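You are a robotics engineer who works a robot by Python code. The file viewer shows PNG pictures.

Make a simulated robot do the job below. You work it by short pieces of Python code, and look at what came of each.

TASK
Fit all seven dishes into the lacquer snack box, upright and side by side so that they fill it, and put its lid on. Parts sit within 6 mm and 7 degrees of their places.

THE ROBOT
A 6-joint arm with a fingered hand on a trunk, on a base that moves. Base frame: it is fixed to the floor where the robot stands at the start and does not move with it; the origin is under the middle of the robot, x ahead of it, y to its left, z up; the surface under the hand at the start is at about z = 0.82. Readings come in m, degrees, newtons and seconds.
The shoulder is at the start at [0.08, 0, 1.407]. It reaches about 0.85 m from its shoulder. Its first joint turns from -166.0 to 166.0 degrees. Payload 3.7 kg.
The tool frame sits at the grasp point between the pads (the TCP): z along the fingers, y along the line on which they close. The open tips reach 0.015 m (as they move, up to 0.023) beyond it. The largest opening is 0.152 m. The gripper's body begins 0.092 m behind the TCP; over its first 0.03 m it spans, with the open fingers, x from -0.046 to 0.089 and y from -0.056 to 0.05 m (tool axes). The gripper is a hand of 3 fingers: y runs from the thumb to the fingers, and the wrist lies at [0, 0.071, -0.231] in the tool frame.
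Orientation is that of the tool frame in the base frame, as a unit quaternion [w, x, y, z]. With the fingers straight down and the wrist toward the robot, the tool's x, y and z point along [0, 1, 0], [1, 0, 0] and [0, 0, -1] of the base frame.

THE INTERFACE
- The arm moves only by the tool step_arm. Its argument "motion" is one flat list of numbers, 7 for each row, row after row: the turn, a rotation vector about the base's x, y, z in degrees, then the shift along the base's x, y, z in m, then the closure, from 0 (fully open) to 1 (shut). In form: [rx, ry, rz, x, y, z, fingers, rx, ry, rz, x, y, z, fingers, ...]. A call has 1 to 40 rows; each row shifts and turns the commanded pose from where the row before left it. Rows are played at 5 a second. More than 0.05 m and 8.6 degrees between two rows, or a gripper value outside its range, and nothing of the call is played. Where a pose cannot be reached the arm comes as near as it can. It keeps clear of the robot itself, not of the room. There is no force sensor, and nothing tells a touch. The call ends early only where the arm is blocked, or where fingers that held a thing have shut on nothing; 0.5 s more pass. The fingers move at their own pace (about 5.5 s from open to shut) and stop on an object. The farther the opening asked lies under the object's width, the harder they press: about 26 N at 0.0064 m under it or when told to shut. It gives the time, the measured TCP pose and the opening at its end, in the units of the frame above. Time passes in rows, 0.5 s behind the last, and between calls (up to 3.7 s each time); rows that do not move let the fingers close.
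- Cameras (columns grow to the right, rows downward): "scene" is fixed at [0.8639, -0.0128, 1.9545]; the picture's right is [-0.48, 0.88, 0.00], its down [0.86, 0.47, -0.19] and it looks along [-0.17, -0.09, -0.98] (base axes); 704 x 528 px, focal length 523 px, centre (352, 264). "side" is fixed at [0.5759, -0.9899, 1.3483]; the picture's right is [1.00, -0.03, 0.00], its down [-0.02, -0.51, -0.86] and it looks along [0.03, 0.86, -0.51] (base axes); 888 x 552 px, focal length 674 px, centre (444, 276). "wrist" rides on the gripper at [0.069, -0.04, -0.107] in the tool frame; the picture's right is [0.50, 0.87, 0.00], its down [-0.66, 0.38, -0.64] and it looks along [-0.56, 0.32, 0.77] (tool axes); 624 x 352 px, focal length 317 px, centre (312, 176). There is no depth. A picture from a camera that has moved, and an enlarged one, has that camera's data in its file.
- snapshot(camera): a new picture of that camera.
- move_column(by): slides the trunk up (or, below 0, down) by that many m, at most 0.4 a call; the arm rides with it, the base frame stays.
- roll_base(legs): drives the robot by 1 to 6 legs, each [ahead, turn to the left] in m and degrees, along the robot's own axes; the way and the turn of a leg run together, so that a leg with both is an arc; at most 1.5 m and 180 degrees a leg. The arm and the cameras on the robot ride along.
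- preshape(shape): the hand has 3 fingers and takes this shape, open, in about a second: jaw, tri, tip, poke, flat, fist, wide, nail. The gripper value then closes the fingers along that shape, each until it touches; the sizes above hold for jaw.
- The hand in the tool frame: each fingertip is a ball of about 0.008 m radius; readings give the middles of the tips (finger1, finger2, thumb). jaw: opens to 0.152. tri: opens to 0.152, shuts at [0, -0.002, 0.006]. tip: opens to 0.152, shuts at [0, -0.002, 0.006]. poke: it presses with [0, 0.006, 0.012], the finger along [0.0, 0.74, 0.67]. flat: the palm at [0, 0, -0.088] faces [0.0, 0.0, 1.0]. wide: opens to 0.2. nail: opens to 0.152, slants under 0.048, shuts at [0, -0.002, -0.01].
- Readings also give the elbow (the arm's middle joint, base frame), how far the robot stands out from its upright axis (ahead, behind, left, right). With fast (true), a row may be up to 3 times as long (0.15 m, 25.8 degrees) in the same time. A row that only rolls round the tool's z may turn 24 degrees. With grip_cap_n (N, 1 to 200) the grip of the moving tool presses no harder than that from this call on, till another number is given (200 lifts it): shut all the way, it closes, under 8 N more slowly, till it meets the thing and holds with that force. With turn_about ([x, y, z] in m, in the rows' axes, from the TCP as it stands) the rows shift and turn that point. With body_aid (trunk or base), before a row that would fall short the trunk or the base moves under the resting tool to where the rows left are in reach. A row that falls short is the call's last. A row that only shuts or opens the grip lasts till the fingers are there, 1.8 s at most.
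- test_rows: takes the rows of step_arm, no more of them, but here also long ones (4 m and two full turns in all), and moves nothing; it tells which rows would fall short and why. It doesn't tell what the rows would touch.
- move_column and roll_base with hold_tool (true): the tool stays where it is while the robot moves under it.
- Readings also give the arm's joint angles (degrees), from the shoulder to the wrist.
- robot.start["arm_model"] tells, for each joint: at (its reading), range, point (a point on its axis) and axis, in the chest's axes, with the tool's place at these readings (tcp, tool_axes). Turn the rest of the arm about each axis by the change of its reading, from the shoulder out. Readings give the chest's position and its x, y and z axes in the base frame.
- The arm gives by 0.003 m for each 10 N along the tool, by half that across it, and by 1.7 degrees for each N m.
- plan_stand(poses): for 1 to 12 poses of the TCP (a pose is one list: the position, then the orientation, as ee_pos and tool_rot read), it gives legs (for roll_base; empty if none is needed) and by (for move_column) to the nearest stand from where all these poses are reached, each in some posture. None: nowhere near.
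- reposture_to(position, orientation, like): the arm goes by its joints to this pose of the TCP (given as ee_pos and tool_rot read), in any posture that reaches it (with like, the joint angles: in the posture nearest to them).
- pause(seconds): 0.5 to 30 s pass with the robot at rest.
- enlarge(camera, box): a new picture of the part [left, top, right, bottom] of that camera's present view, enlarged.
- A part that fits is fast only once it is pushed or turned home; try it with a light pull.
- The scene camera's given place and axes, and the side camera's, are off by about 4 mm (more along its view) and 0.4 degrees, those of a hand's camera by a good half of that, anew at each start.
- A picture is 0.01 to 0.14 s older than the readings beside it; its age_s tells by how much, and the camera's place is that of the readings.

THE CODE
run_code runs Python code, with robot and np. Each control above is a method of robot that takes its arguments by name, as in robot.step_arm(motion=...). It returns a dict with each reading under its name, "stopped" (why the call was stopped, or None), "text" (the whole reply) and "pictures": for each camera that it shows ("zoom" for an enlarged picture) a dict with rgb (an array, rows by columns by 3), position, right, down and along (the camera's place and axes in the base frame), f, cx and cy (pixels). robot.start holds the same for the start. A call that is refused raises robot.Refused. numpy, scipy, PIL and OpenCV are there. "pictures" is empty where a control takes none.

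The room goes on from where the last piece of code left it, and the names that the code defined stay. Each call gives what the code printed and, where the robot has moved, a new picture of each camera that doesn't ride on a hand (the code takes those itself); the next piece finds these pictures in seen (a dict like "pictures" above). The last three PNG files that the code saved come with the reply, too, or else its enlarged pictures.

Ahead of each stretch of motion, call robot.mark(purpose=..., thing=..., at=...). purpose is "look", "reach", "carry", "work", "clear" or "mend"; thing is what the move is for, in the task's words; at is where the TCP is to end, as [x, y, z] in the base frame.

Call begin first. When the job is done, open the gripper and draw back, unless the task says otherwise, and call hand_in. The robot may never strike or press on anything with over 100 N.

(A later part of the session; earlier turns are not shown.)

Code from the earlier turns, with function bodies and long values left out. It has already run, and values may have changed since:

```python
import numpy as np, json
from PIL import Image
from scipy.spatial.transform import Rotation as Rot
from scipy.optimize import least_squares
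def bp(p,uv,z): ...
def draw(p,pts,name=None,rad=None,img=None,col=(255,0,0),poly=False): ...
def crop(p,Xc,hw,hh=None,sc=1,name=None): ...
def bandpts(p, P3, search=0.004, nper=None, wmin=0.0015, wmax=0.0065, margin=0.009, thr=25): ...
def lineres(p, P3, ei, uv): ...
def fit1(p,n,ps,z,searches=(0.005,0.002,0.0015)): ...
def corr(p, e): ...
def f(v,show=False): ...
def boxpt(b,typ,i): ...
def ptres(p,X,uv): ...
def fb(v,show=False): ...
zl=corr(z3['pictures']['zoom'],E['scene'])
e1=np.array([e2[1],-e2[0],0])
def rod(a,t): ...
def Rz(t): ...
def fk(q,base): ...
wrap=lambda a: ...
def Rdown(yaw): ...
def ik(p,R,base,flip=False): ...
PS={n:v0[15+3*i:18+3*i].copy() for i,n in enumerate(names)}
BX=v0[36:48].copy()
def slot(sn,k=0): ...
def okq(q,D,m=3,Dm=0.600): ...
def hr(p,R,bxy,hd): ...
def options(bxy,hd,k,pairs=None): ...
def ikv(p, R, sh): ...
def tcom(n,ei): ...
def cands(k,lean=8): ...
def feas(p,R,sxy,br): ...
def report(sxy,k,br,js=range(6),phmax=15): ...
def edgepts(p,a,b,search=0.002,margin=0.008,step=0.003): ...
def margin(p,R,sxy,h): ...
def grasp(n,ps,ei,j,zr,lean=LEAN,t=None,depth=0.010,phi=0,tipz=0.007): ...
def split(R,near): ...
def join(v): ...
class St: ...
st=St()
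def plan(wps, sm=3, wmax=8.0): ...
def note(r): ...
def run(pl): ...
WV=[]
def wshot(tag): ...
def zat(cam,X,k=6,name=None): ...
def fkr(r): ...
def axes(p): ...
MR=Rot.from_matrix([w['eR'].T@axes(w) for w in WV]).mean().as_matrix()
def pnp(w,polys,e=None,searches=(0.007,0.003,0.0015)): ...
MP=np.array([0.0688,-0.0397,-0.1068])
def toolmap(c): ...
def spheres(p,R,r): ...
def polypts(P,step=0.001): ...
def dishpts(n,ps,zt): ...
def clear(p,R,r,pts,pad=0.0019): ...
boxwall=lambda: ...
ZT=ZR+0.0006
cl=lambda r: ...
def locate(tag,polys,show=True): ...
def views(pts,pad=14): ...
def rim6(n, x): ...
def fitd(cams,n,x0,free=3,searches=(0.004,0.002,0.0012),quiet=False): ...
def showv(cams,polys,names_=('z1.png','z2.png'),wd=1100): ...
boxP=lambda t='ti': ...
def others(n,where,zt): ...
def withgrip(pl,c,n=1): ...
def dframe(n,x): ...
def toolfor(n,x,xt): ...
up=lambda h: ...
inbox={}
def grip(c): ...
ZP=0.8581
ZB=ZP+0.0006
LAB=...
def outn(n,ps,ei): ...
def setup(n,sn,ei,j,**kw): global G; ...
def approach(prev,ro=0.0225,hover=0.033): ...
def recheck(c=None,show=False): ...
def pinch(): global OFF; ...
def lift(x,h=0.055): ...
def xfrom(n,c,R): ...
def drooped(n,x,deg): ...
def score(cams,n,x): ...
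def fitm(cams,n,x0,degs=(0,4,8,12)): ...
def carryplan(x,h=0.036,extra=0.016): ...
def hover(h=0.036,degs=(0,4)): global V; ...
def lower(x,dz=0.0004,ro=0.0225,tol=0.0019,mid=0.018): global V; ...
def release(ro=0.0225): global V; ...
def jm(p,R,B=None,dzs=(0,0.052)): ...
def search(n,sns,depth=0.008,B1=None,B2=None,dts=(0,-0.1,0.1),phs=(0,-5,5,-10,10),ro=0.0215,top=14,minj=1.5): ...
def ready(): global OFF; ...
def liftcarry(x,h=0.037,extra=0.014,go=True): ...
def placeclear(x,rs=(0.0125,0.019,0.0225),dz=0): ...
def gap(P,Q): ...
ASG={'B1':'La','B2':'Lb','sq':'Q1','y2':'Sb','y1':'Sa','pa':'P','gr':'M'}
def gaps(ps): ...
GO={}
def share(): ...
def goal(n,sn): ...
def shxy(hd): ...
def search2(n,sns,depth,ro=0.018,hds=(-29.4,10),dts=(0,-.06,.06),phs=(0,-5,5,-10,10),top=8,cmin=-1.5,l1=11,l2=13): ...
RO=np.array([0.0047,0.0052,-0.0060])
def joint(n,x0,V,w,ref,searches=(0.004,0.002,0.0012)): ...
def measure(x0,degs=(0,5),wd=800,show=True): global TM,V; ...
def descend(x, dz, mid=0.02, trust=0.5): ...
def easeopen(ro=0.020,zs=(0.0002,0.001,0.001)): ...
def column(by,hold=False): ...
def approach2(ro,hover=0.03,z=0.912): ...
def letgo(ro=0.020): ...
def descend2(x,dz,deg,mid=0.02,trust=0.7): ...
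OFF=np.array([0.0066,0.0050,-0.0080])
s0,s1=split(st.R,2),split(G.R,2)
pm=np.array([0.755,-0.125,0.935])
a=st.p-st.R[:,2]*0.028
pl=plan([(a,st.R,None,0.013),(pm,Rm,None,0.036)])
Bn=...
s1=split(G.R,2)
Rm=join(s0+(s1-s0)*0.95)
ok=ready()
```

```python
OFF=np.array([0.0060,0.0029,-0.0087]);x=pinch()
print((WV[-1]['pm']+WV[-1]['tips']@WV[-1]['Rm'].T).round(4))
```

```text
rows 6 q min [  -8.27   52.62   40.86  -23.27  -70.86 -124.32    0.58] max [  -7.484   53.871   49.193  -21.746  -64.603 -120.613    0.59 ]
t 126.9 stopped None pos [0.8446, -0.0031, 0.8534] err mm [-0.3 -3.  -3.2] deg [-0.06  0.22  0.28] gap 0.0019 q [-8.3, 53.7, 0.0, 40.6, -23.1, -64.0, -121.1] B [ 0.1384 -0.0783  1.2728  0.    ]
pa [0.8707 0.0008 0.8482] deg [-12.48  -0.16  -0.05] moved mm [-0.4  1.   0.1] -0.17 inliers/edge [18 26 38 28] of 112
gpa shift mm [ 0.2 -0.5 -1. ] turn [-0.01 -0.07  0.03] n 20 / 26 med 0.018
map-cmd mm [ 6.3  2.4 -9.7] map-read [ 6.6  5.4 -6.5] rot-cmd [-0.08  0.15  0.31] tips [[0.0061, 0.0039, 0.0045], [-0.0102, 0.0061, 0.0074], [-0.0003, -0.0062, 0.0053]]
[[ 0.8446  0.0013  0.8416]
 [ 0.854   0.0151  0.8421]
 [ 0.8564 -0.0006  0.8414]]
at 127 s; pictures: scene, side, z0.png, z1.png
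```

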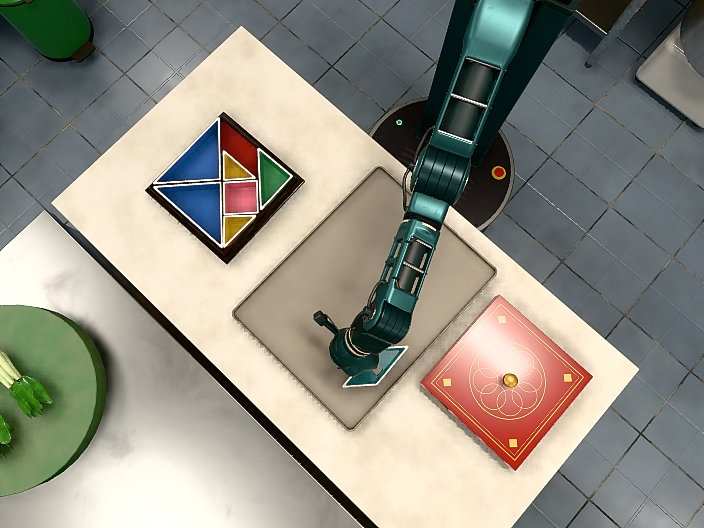

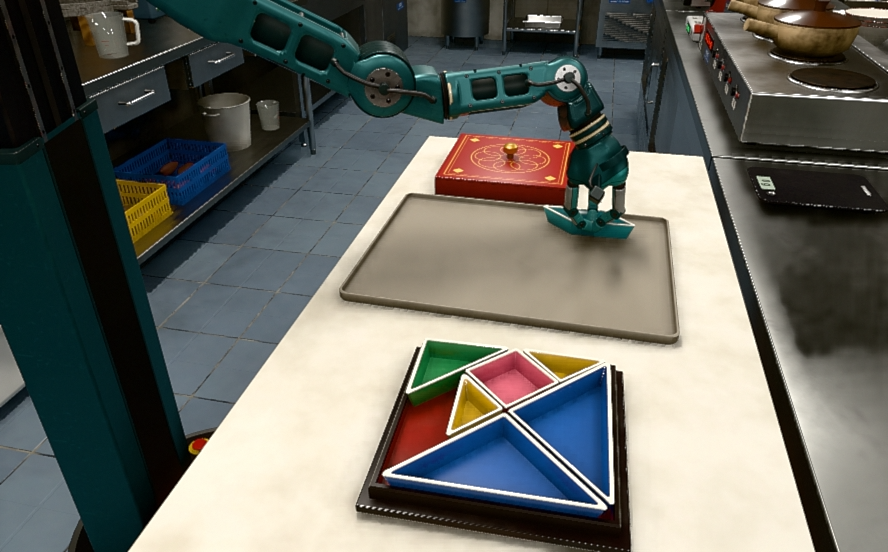

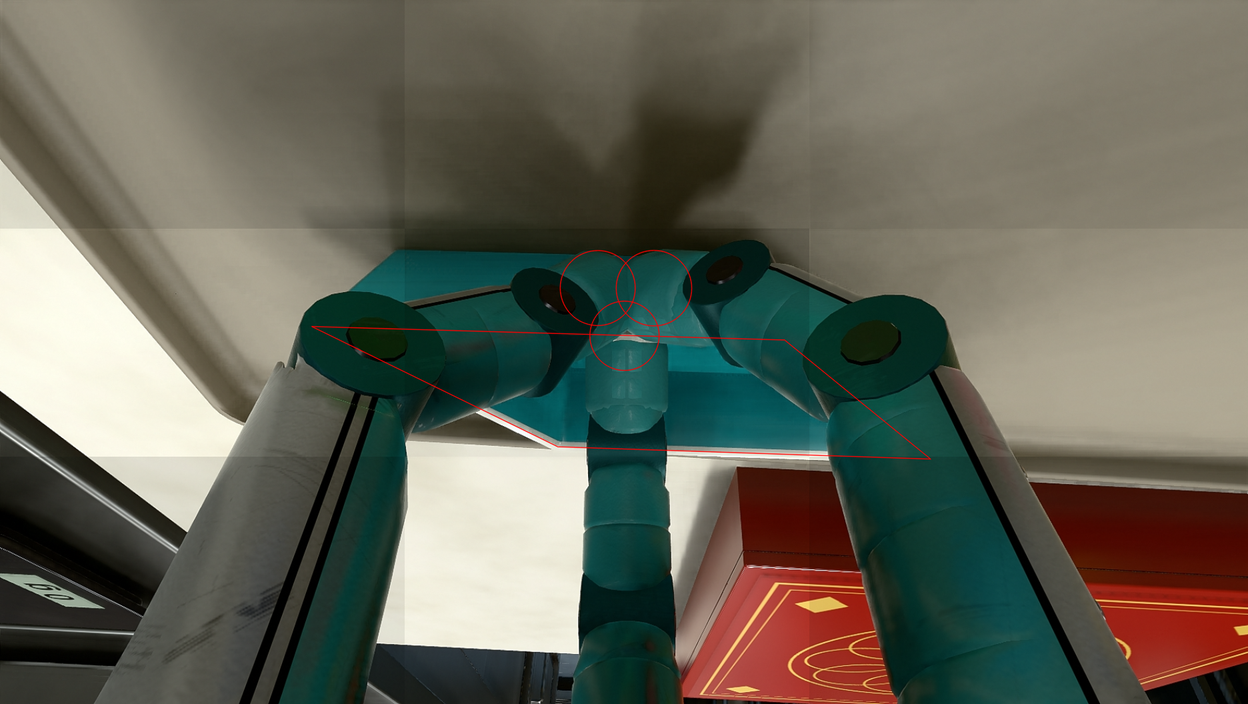

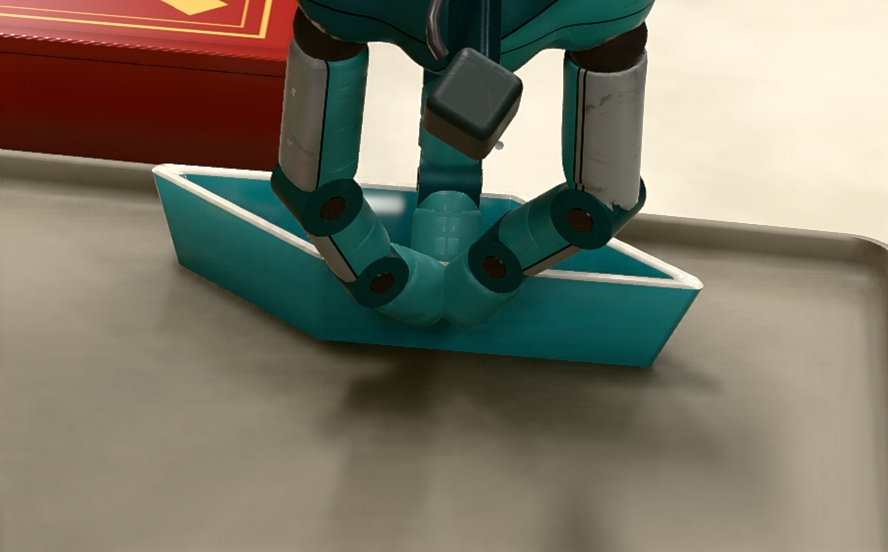

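```python
share();G.xt=goal('pa','P')
r=liftcarry(x,h=0.038);x=measure(G.xt+up(0.039));print('rim z',rim6('pa',x)[:,2].round(4))
```

```text
{'B1': [-0.9, -2.1], 'B2': [0.0, 0.4], 'sq': [-0.6, 1.9], 'y1': [0.6, 0.8], 'y2': [-1.7, 1.8], 'gr': [-2.5, 1.2], 'pa': [-2.0, -1.2]}
{'B1-wall': 1.1, 'B1-B2': 3.9, 'B1-sq': 4.8, 'B1-pa': 3.2, 'B2-wall': 2.7, 'B2-sq': 3.3, 'B2-y1': 0.0, 'B2-y2': 4.5, 'sq-wall': 2.5, 'sq-y1': 0.7, 'sq-y2': 2.4, 'sq-gr': 2.4, 'y1-wall': 0.9, 'y2-gr': 3.2, 'y2-pa': 2.0, 'gr-wall': 0.2, 'gr-pa': 3.1, 'pa-wall': 1.2}
rows 24 q min [  -8.28   30.17   41.28  -38.58 -111.59 -124.2     0.43] max [  44.722   53.817  102.948  -22.226  -64.947 -106.374    0.59 ]
t 132.2 stopped None pos [0.5306, -0.4674, 0.9024] err mm [-1.6 -3.  -2.2] deg [-0.06 -0.02  0.15] gap 0.0016 q [44.9, 33.0, 0.0, 93.3, -38.0, -108.7, -106.5] B [ 0.1385 -0.0786  1.2728  0.    ]
pa off mm [-3.9 -1.5 -0.6] yaw, tilt [-1.54 -1.05  2.32] inliers 334 384 map-cmd [ 1.5  1.9 -8.7] tips z [0.89   0.8911 0.8903]
rim z [0.8967 0.8995 0.8964 0.8936]
at 132 s; pictures: scene, side, z1.png, z0.png
```

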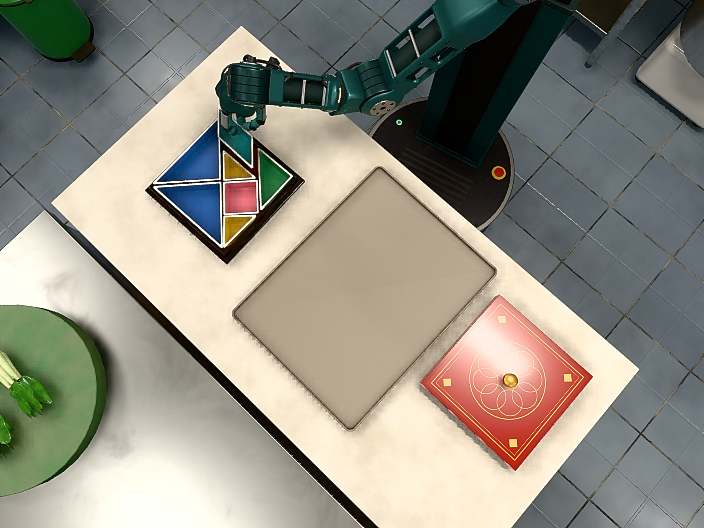

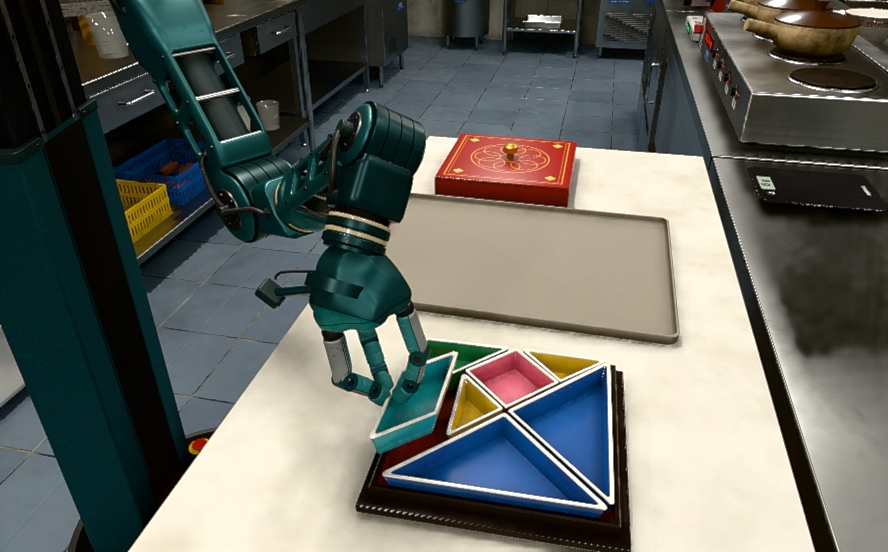

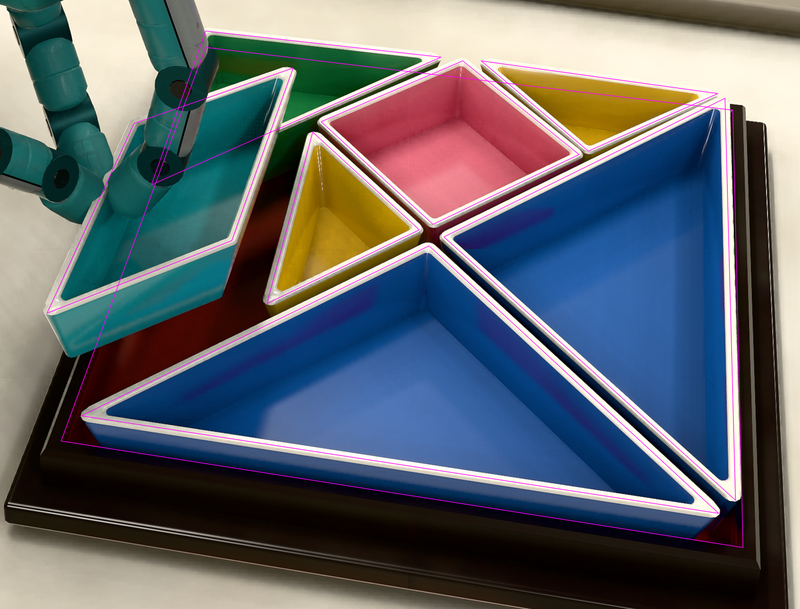

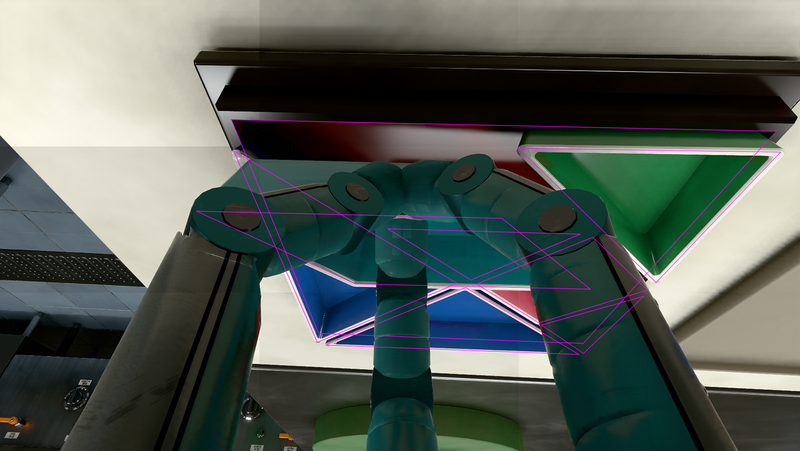

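```python
OFF=np.array([0.0020,0.0026,-0.0085])
x,d=descend2(x,0.0030,2.0,mid=0.024)
if np.abs(d).max()<0.0014: x=easeopen()
```

```text
rows 8 q min [  44.77   31.14   89.    -37.99 -109.23 -106.33    0.47] max [  45.161   32.989   93.496  -35.263 -104.243 -103.47     0.482]
t 134.2 stopped None pos [0.5346, -0.4677, 0.8666] err mm [-1.6 -3.8 -1.4] deg [-0.19  0.03  0.28] gap 0.0016 q [45.2, 31.1, 0.0, 88.5, -35.2, -103.4, -103.6] B [ 0.1384 -0.0785  1.2728  0.    ]
pa off mm [0.  0.3 0.5] yaw, tilt [-0.01 -0.34 -0.57] inliers 339 390 map-cmd [ 2.5  2.4 -9.1] tips z [0.8532 0.8542 0.8533]
rim z [0.8613 0.8616 0.8603 0.8599]
t 135.6 stopped None pos [0.5357, -0.4665, 0.8675] err mm [-0.5 -2.6 -2.7] deg [-0.3   0.06  0.23] gap 0.025 q [45.2, 31.1, 0.0, 88.9, -35.2, -103.7, -103.8] B [ 0.1383 -0.0784  1.2728  0.    ]
pa off mm [-0.7  1.2  0.2] yaw, tilt [0.03 0.2  0.48] inliers 438 507 map-cmd [  1.5   3.  -10.2] tips z [0.851  0.8591 0.8524]
at 136 s; pictures: scene, side, z1.png, z0.png
```

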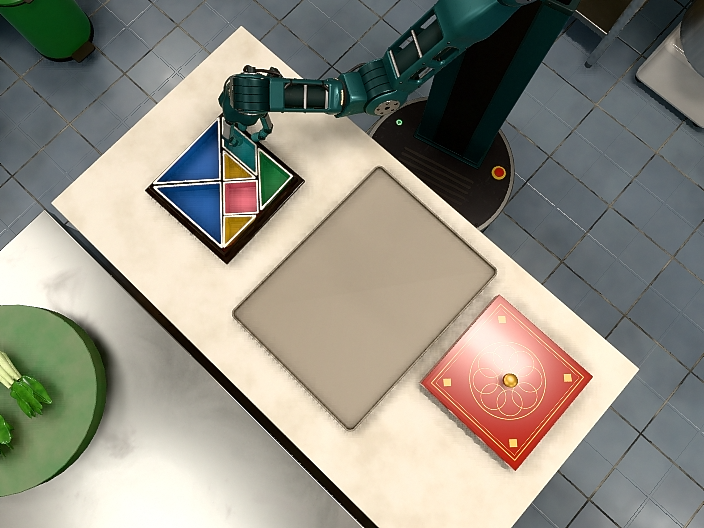

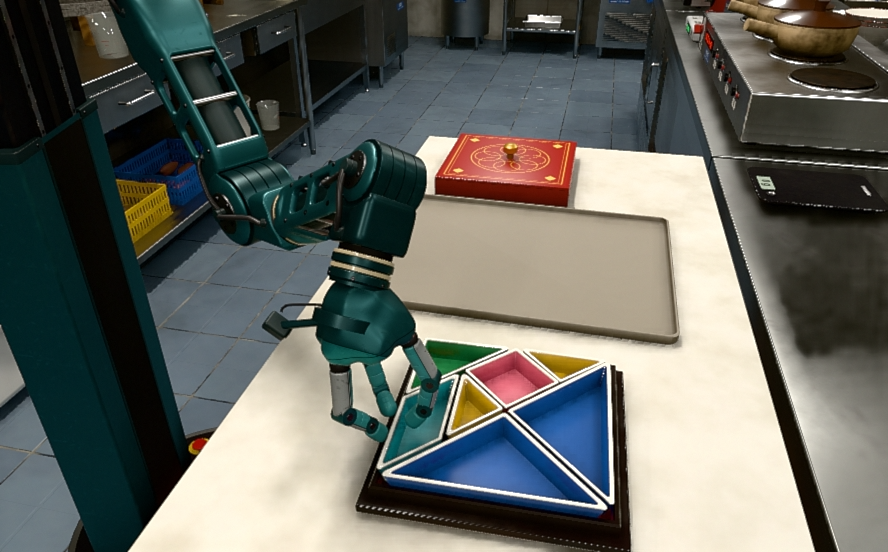

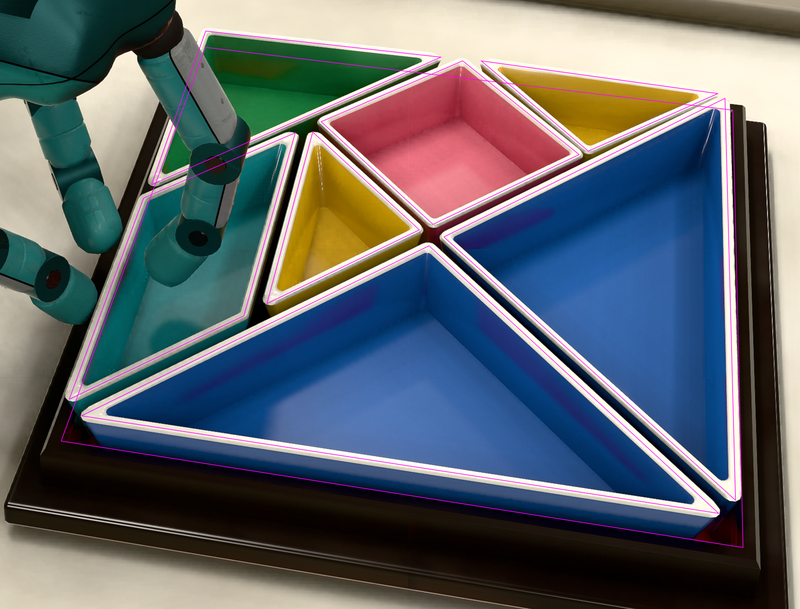

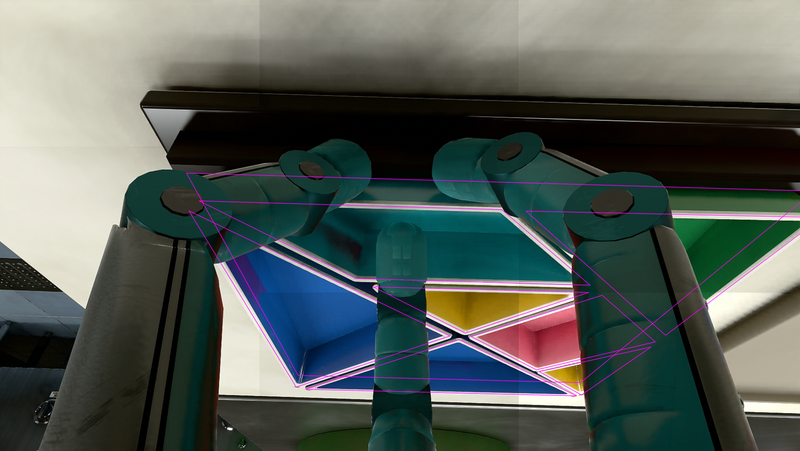

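```python
gl=[(bp(zl,[np.array(u)+.5],0.8557)[0]) for u in [(333,52),(559,249),(372,474),(145,265)]];print(np.round(gl,4),np.linalg.norm(np.roll(gl,-1,0)-gl,axis=1))
def lidP(x,h,dz=0):
    P=np.c_[np.array([(-1,-1),(1,-1),(1,1),(-1,1)])*h,np.full(4,dz)];return P@(Rot.from_rotvec([x[4],x[5],0]).as_matrix()@Rz(x[2])).T+[x[0],x[1],x[3]]
HG=np.linalg.norm(np.roll(gl,-1,0)-gl,axis=1).mean()/2
def fitlid(cams,x0,searches=(0.003,0.0015,0.001),freeh=False):
    v=np.r_[x0,HG]
    for c in cams: c['wh']=c['rgb'][...,1].astype(np.float32)
    for se in searches:
        ob=[]
        for c in cams:
            o=bandpts(c,lidP(v,v[6]),se,wmin=0.0006,wmax=0.003,thr=12,margin=0.015)
            if len(o)>2: ob.append((c,np.array([a[0] for a in o]),np.array([a[1] for a in o])))
        g=lambda u:np.concatenate([lineres(c,lidP(u,u[6]),ei,uv)*1e3 for c,ei,uv in ob])
        if freeh: v=least_squares(g,v,loss='cauchy',f_scale=se*200,x_scale=np.array([1,1,10,1,10,10,1])*1e-3).x
        else: v[:6]=least_squares(lambda u:g(np.r_[u,HG]),v[:6],loss='cauchy',f_scale=se*200,x_scale=np.array([1,1,10,1,10,10])*1e-3).x
    res=g(v);return v,int((abs(res)<0.35).sum()),len(res)
xl=np.r_[np.mean(gl,0)[:2],np.radians(-14.4),0.8557,0,0]
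V=views(np.vstack([lidP(xl,0.125),lidP(xl,0.125,-0.04)]));v,ni,nt=fitlid(V,xl,freeh=True);xl=v[:6];HG=v[6];print(v.round(4),np.degrees(v[[2,4,5]]),ni,nt)
def ring(c,r,z): return np.array([[c[0]+r*np.cos(t),c[1]+r*np.sin(t),z] for t in np.linspace(0,2*np.pi,40,endpoint=False)])
k=crop(V[1],[xl[0],xl[1],0.87],110,90,4);im=k['rgb']
for r_,z in ((0.007,0.8557),(0.015,0.870),(0.015,0.882)): im=draw(k,ring(xl,r_,z),img=im,poly=True,col=(0,255,255))
Image.fromarray(im).save('z0.png')
showv(V,[lidP(xl,HG),lidP(xl,0.125),lidP(xl,0.125,-0.038)],wd=900)
```

```text
[[0.6113 0.2047 0.8557]
 [0.6653 0.4199 0.8557]
 [0.8799 0.3642 0.8557]
 [0.8253 0.149  0.8557]] [0.22186929 0.22172383 0.22202461 0.22106907]
[ 0.7456  0.284  -0.2519  0.8559 -0.0008 -0.0003  0.1107] [-14.43236966  -0.04547883  -0.01735975] 448 512
at 136 s; pictures: z0.png, z1.png, z2.png
```

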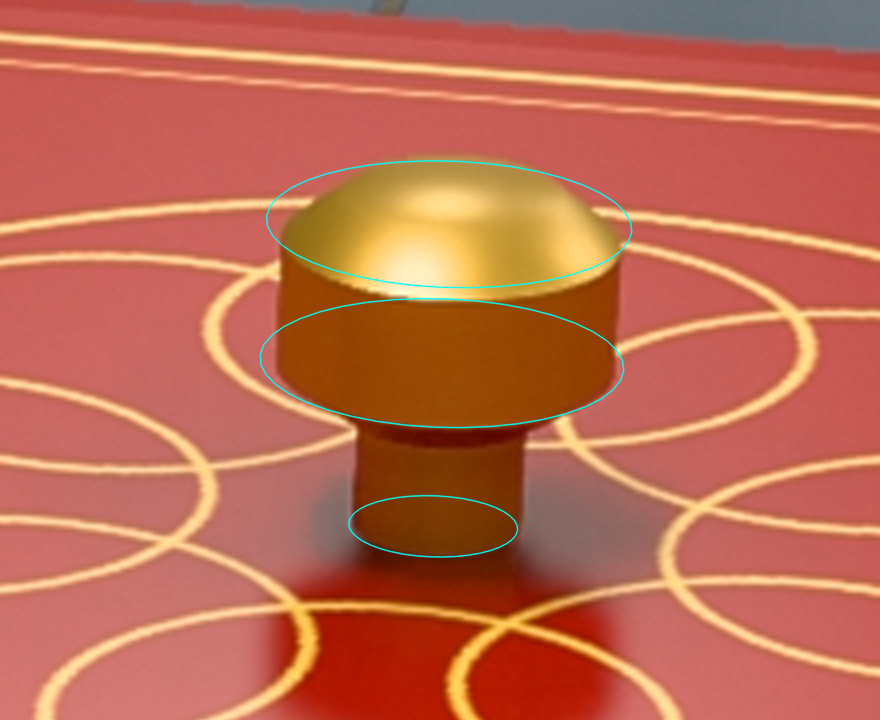

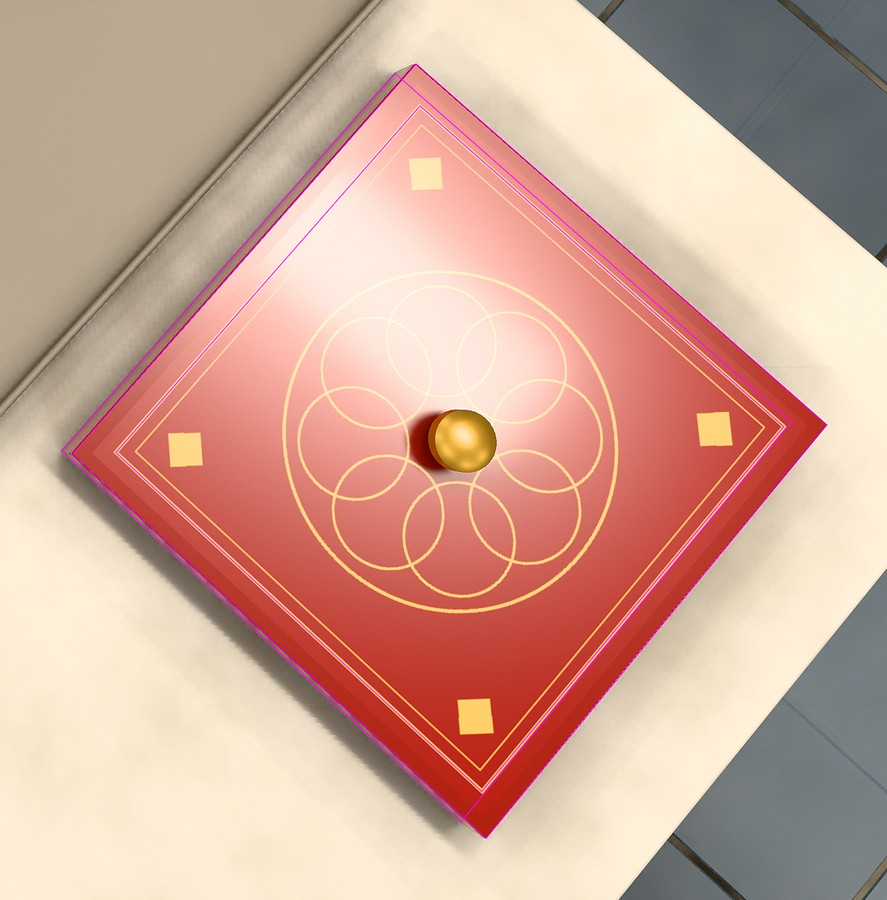

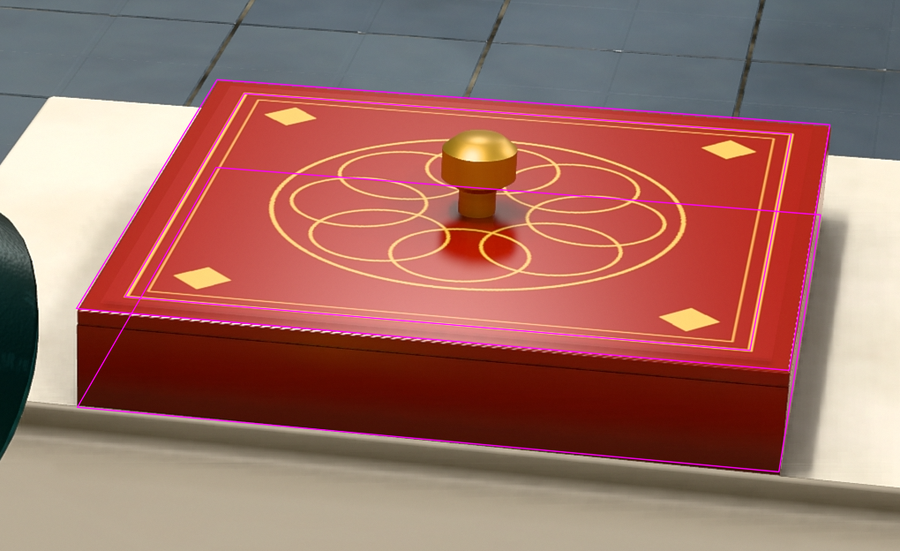

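```python
OFF=np.array([0.0072,0.0030,-0.0090])
pk=np.array([xl[0]+0.0003,xl[1],0.8808]);Rk=Rdown(np.radians(192))
s0,s1=split(st.R,2),split(Rk,2);a=st.p-st.R[:,2]*0.028;b=pk-OFF+[0,0,0.035]
def via(t,z,bulge=0.05): return (np.r_[(a+(b-a)*t)[:2]+e1[:2]*bulge*4*t*(1-t),z],join(s0+(s1-s0)*t),cl(0.030),0.04)
pl=plan([(a,st.R,None,0.013),via(0.08,0.915),via(0.3,0.925),via(0.5,0.93),via(0.7,0.938),via(0.95,0.94),(b,Rk,None,0.025)])
robot.mark(purpose='reach',thing='lid',at=(pk-OFF).tolist())
r=run(pl)
def locatelid(x):
    w=wshot('lid');Rw=Rot.from_rotvec(np.radians([0,-0.08,-0.14])).as_matrix()@w['eR'];w['position']=w['ep']+RO+Rw@MP;w['right'],w['down'],w['along']=(Rw@MR).T
    w['wh']=w['rgb'][...,1].astype(np.float32);e=np.zeros(6);P=lidP(x,HG)
    for se in (0.003,0.0015,0.001):
        o=bandpts(corr(w,e),P,se,wmin=0.0007,wmax=0.003,thr=12,margin=0.015);ei=np.array([a[0] for a in o]);uv=np.array([a[1] for a in o])
        e=least_squares(lambda e:np.r_[lineres(corr(w,e),P,ei,uv)*1e3,e/np.array([.005]*3+[.01]*3)],e,loss='soft_l1',f_scale=se*200,x_scale=.001).x
    c=corr(w,e);p_,R_=toolmap(c);print('edges',np.bincount(ei),'map-cmd',((p_-st.p)*1e3).round(1),'map-read',((p_-w['ep'])*1e3).round(1))
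    im=draw(c,P,poly=True,col=(0,255,255))
    for z in (0.0141,0.0251): im=draw(c,ring(x,0.014,x[3]+z),img=im,poly=True,col=(0,255,255))
    Image.fromarray(im).resize((1248,704),Image.LANCZOS).save('z0.png');return c,p_,R_
V=views(np.vstack([lidP(xl,0.125)]));v,ni,nt=fitlid(V,xl);print('lid',(v[:6]-xl).round(4),ni,nt)
V=views(boxP('co'),25)
for n in inbox:
    y=fitd(V,n,np.r_[PS[n],ZP,0,0],6,searches=(0.0015,0.001),quiet=True);PS[n]=y[:3];nom=np.r_[slot(ASG[n]),ZP,0,0]
    print(n,'from its place mm',((dframe(n,y)[0]-dframe(n,nom)[0])*1e3).round(1),'deg',np.degrees((y-nom)[[2,4,5]]).round(1))
showv(V,[boxP(),boxP('co')],wd=900)
c,p_,R_=locatelid(xl)
```

```text
rows 27 q min [ -37.36   26.75   48.36  -41.66 -111.01 -153.87    0.41] max [  45.28    57.346  109.82   -17.091  -69.401 -103.988    0.58 ]
t 141.5 stopped None pos [0.7378, 0.2786, 0.9245] err mm [-0.9 -2.4 -0.3] deg [0.07 0.09 0.18] gap 0.0429 q [-37.5, 56.7, 0.0, 49.6, -16.8, -69.9, -154.3] B [ 0.1383 -0.0781  1.2728  0.    ]
lid [ 0.      0.     -0.0003 -0.     -0.0001 -0.0004] 435 481
B1 from its place mm [-1.4 -1.8 -0.1] deg [ 0.1  0.1 -0. ]
B2 from its place mm [ 0.1  0.2 -0.1] deg [0.3 0.2 0. ]
sq from its place mm [-0.2  2.2  0.2] deg [-0.3 -0.3  0.1]
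y1 from its place mm [0.2 0.8 0.2] deg [-1.8  0.1 -0.4]
y2 from its place mm [-1.2  2.2 -0. ] deg [ 0.1 -0.  -0.6]
gr from its place mm [-2.4  1.6  0. ] deg [0.6 0.2 0. ]
pa from its place mm [-3.   0.7 -0. ] deg [-0.1  0.1 -0.5]
edges [24  0 47 35] map-cmd [ 6.4  4.9 -7. ] map-read [ 7.3  7.3 -6.7]
at 141 s; pictures: scene, side, z1.png, z2.png, z0.png
```

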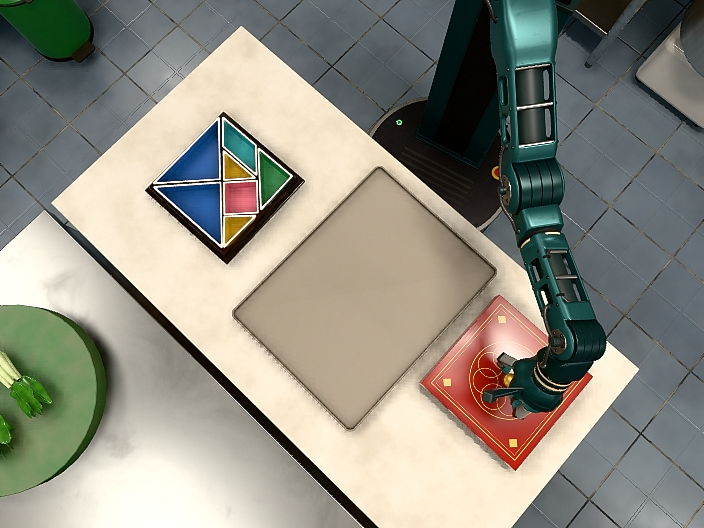

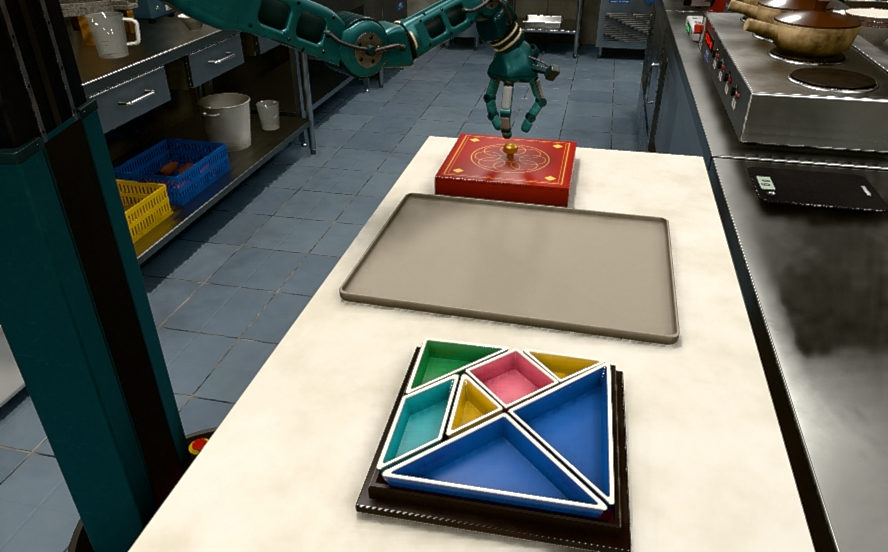

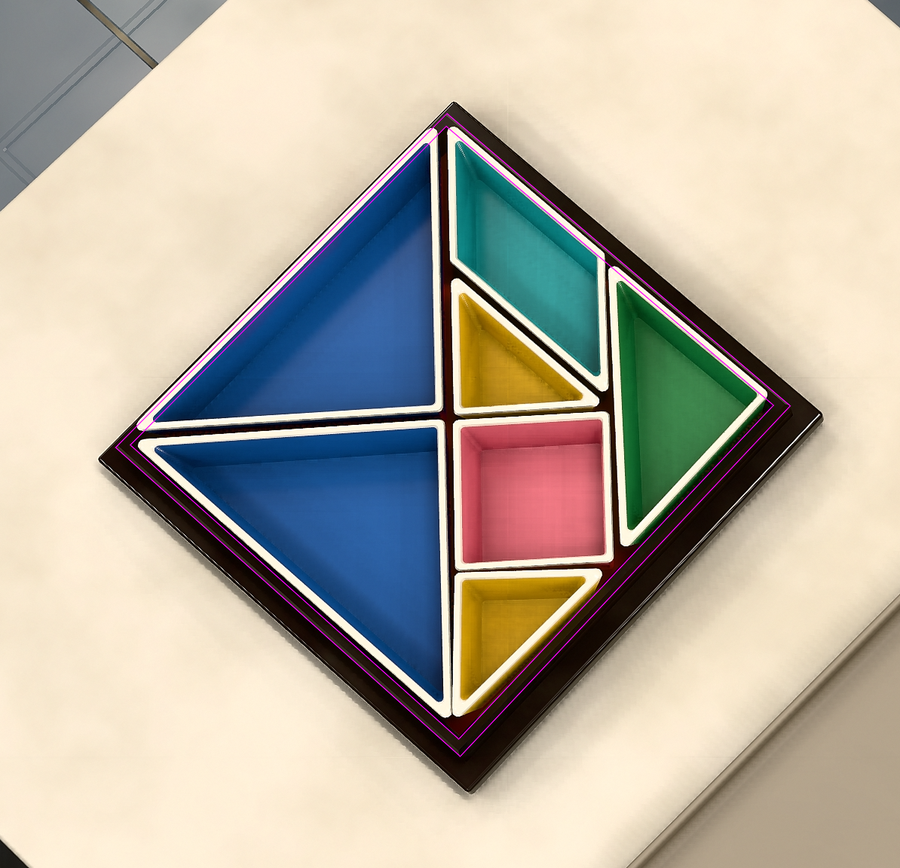

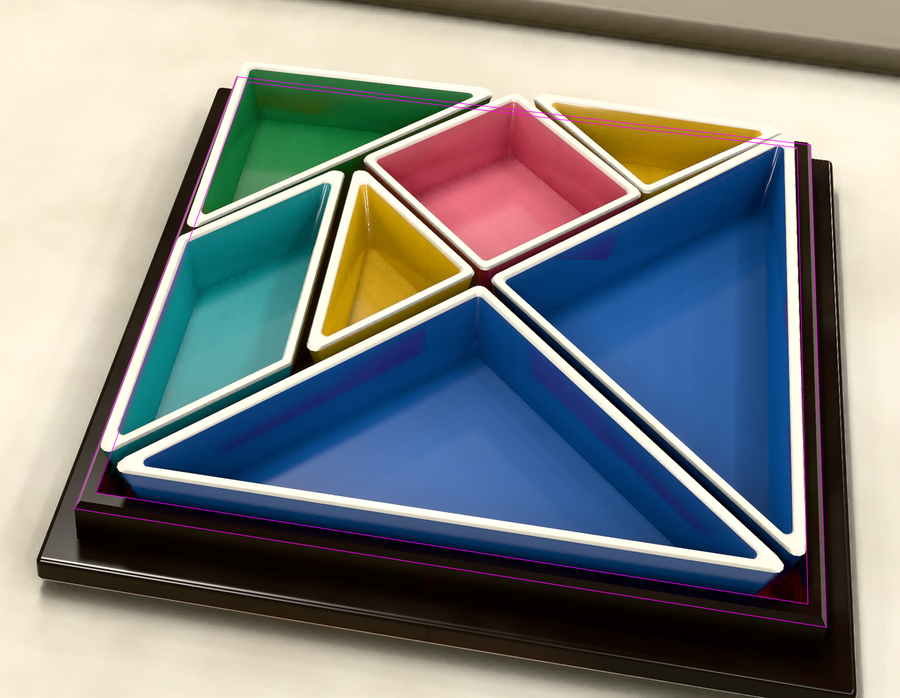

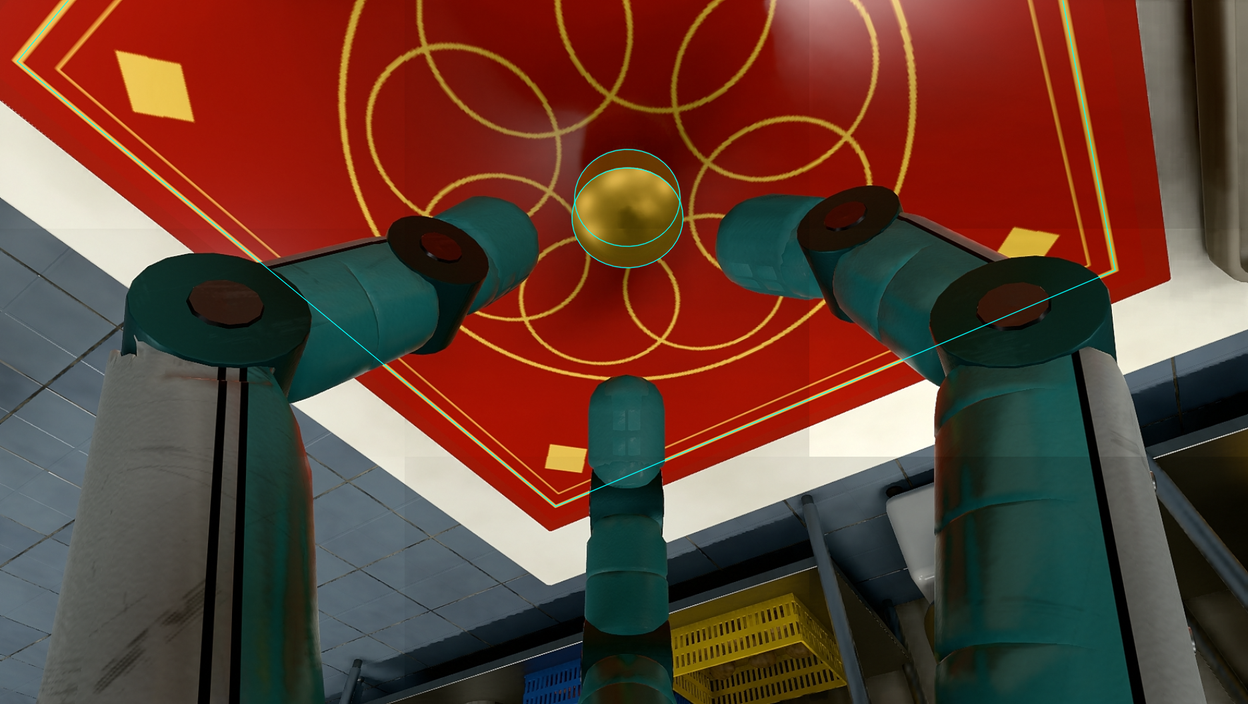

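```python
OFF=np.array([0.0066,0.0045,-0.0080])
r=run(withgrip(plan([(pk-OFF,Rk,None,0.012)],sm=2),1.0));print(r['fingertips'])
V=views(np.vstack([lidP(xl,0.125)]));v,ni,nt=fitlid(V,xl);print('lid',(v[:6]-xl).round(4),ni,nt);xl=v[:6]
c,p_,R_=locatelid(xl);print((p_+np.array(r['fingertips'])@R_.T).round(4));hd=zat('side',p_,name='z1.png')
```

```text
rows 6 q min [ -37.32   56.21   42.98  -17.84  -68.95 -153.76    0.58] max [ -37.18    57.158   48.087  -17.119  -63.124 -151.913    0.587]
t 145.1 stopped None pos [0.7388, 0.2779, 0.8866] err mm [-0.5 -1.6 -2.2] deg [0.   0.   0.02] gap 0.0221 q [-37.3, 55.5, 0.0, 44.3, -17.6, -63.6, -152.4] B [ 0.1404 -0.0772  1.2714  0.    ]
[[0.0168, 0.0096, 0.0059], [-0.0148, 0.0086, 0.0052], [0.0, -0.0176, 0.0055]]
lid [-0.0006 -0.0004  0.0006  0.     -0.0002 -0.0001] 392 456
edges [28  0 43 33] map-cmd [ 7.   4.7 -8. ] map-read [ 7.5  6.4 -5.8]
[[0.7403 0.2658 0.8748]
 [0.7348 0.297  0.8756]
 [0.7635 0.2879 0.8753]]
at 145 s; pictures: scene, side, z0.png, z1.png
```

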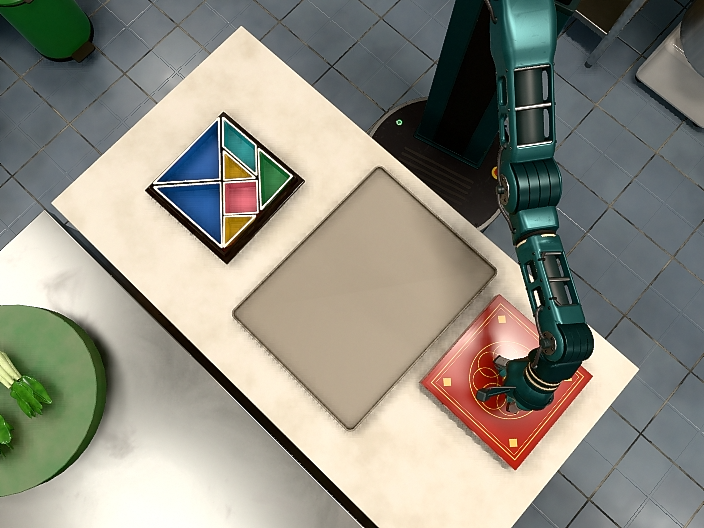

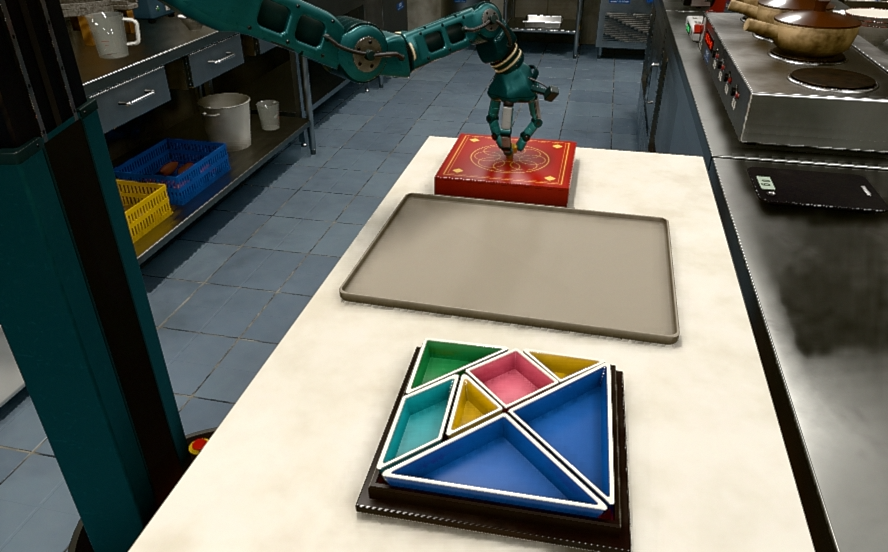

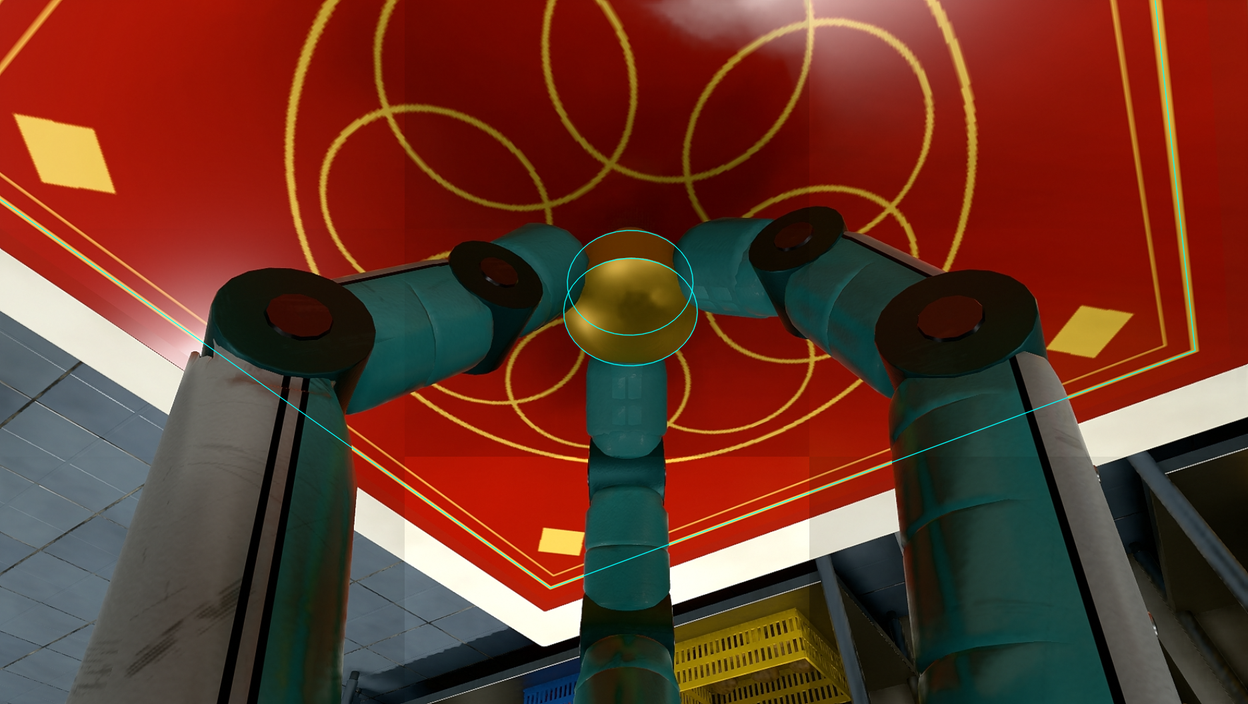

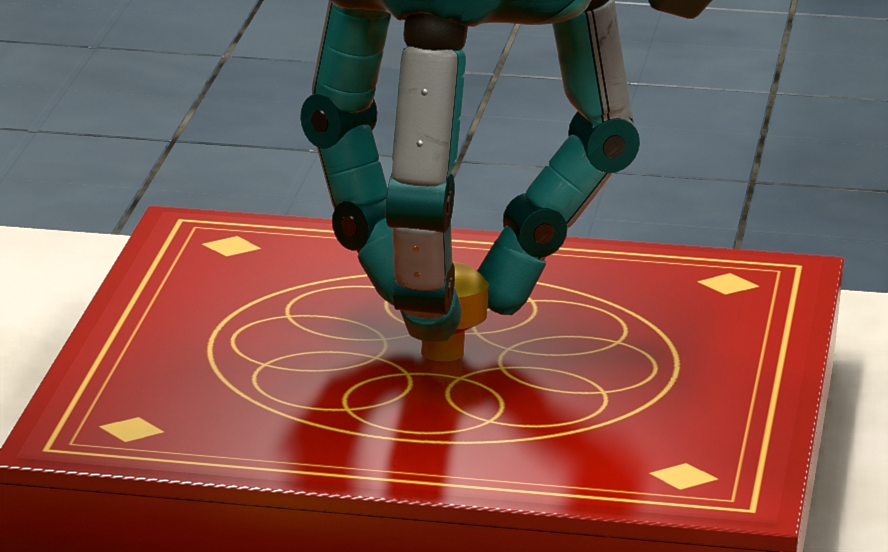

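```python
robot.mark(purpose='carry',thing='lid',at=[float(BX[0]-0.003),float(BX[1]-0.003),0.903])
r=run(plan([(st.p+[0,0,0.008],st.R,None,0.006),(st.p+[0,0,0.03],st.R,None,0.014),(st.p+[0,-0.015,0.07],st.R,None,0.02)],sm=2));print(r['fingertips'])
x0=xl+[0,-0.015,0,0.07,0,0];V=views(np.vstack([lidP(x0,0.125),lidP(x0,0.125,-0.045)]));v,ni,nt=fitlid(V,x0);print('lid',(v[:6]-x0).round(4),ni,nt);xl=v[:6]
c,p_,R_=locatelid(xl);print('knob grip height',(p_[2]-xl[3]).round(4))
P=lidP(xl,0.125,-0.039);uv,g=edgepts(V[1],P[0],P[1],0.004)
rr=least_squares(lambda h:lineres(V[1],lidP(xl,0.125,-h[0]),np.zeros(len(uv),int),uv)*1e3,[0.039],loss='cauchy');LH=rr.x[0];print('lid height',LH)
showv(V[1:],[lidP(xl,HG),lidP(xl,0.125),lidP(xl,0.125,-LH)],wd=900)
```

```text
rows 7 q min [ -37.24   55.52   45.1   -17.66  -77.73 -157.78    0.56] max [ -36.005   56.365   58.382  -15.509  -64.507 -152.342    0.585]
t 147.0 stopped None pos [0.7382, 0.2621, 0.9568] err mm [-1.1 -2.4 -2. ] deg [0.07 0.09 0.02] gap 0.0221 q [-36.2, 56.1, 0.0, 58.3, -15.3, -77.3, -157.9] B [ 0.1404 -0.0772  1.2714  0.    ]
[[0.0168, 0.0096, 0.0059], [-0.0148, 0.0086, 0.0052], [0.0, -0.0176, 0.0055]]
lid [-0.001   0.0005 -0.0002  0.0002  0.0078  0.0093] 394 458
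edges [28  0 43 34] map-cmd [ 6.2  5.  -7.9] map-read [ 7.3  7.4 -5.9]
knob grip height 0.0249
lid height 0.03951760384835373
at 147 s; pictures: scene, side, z0.png, z1.png
```

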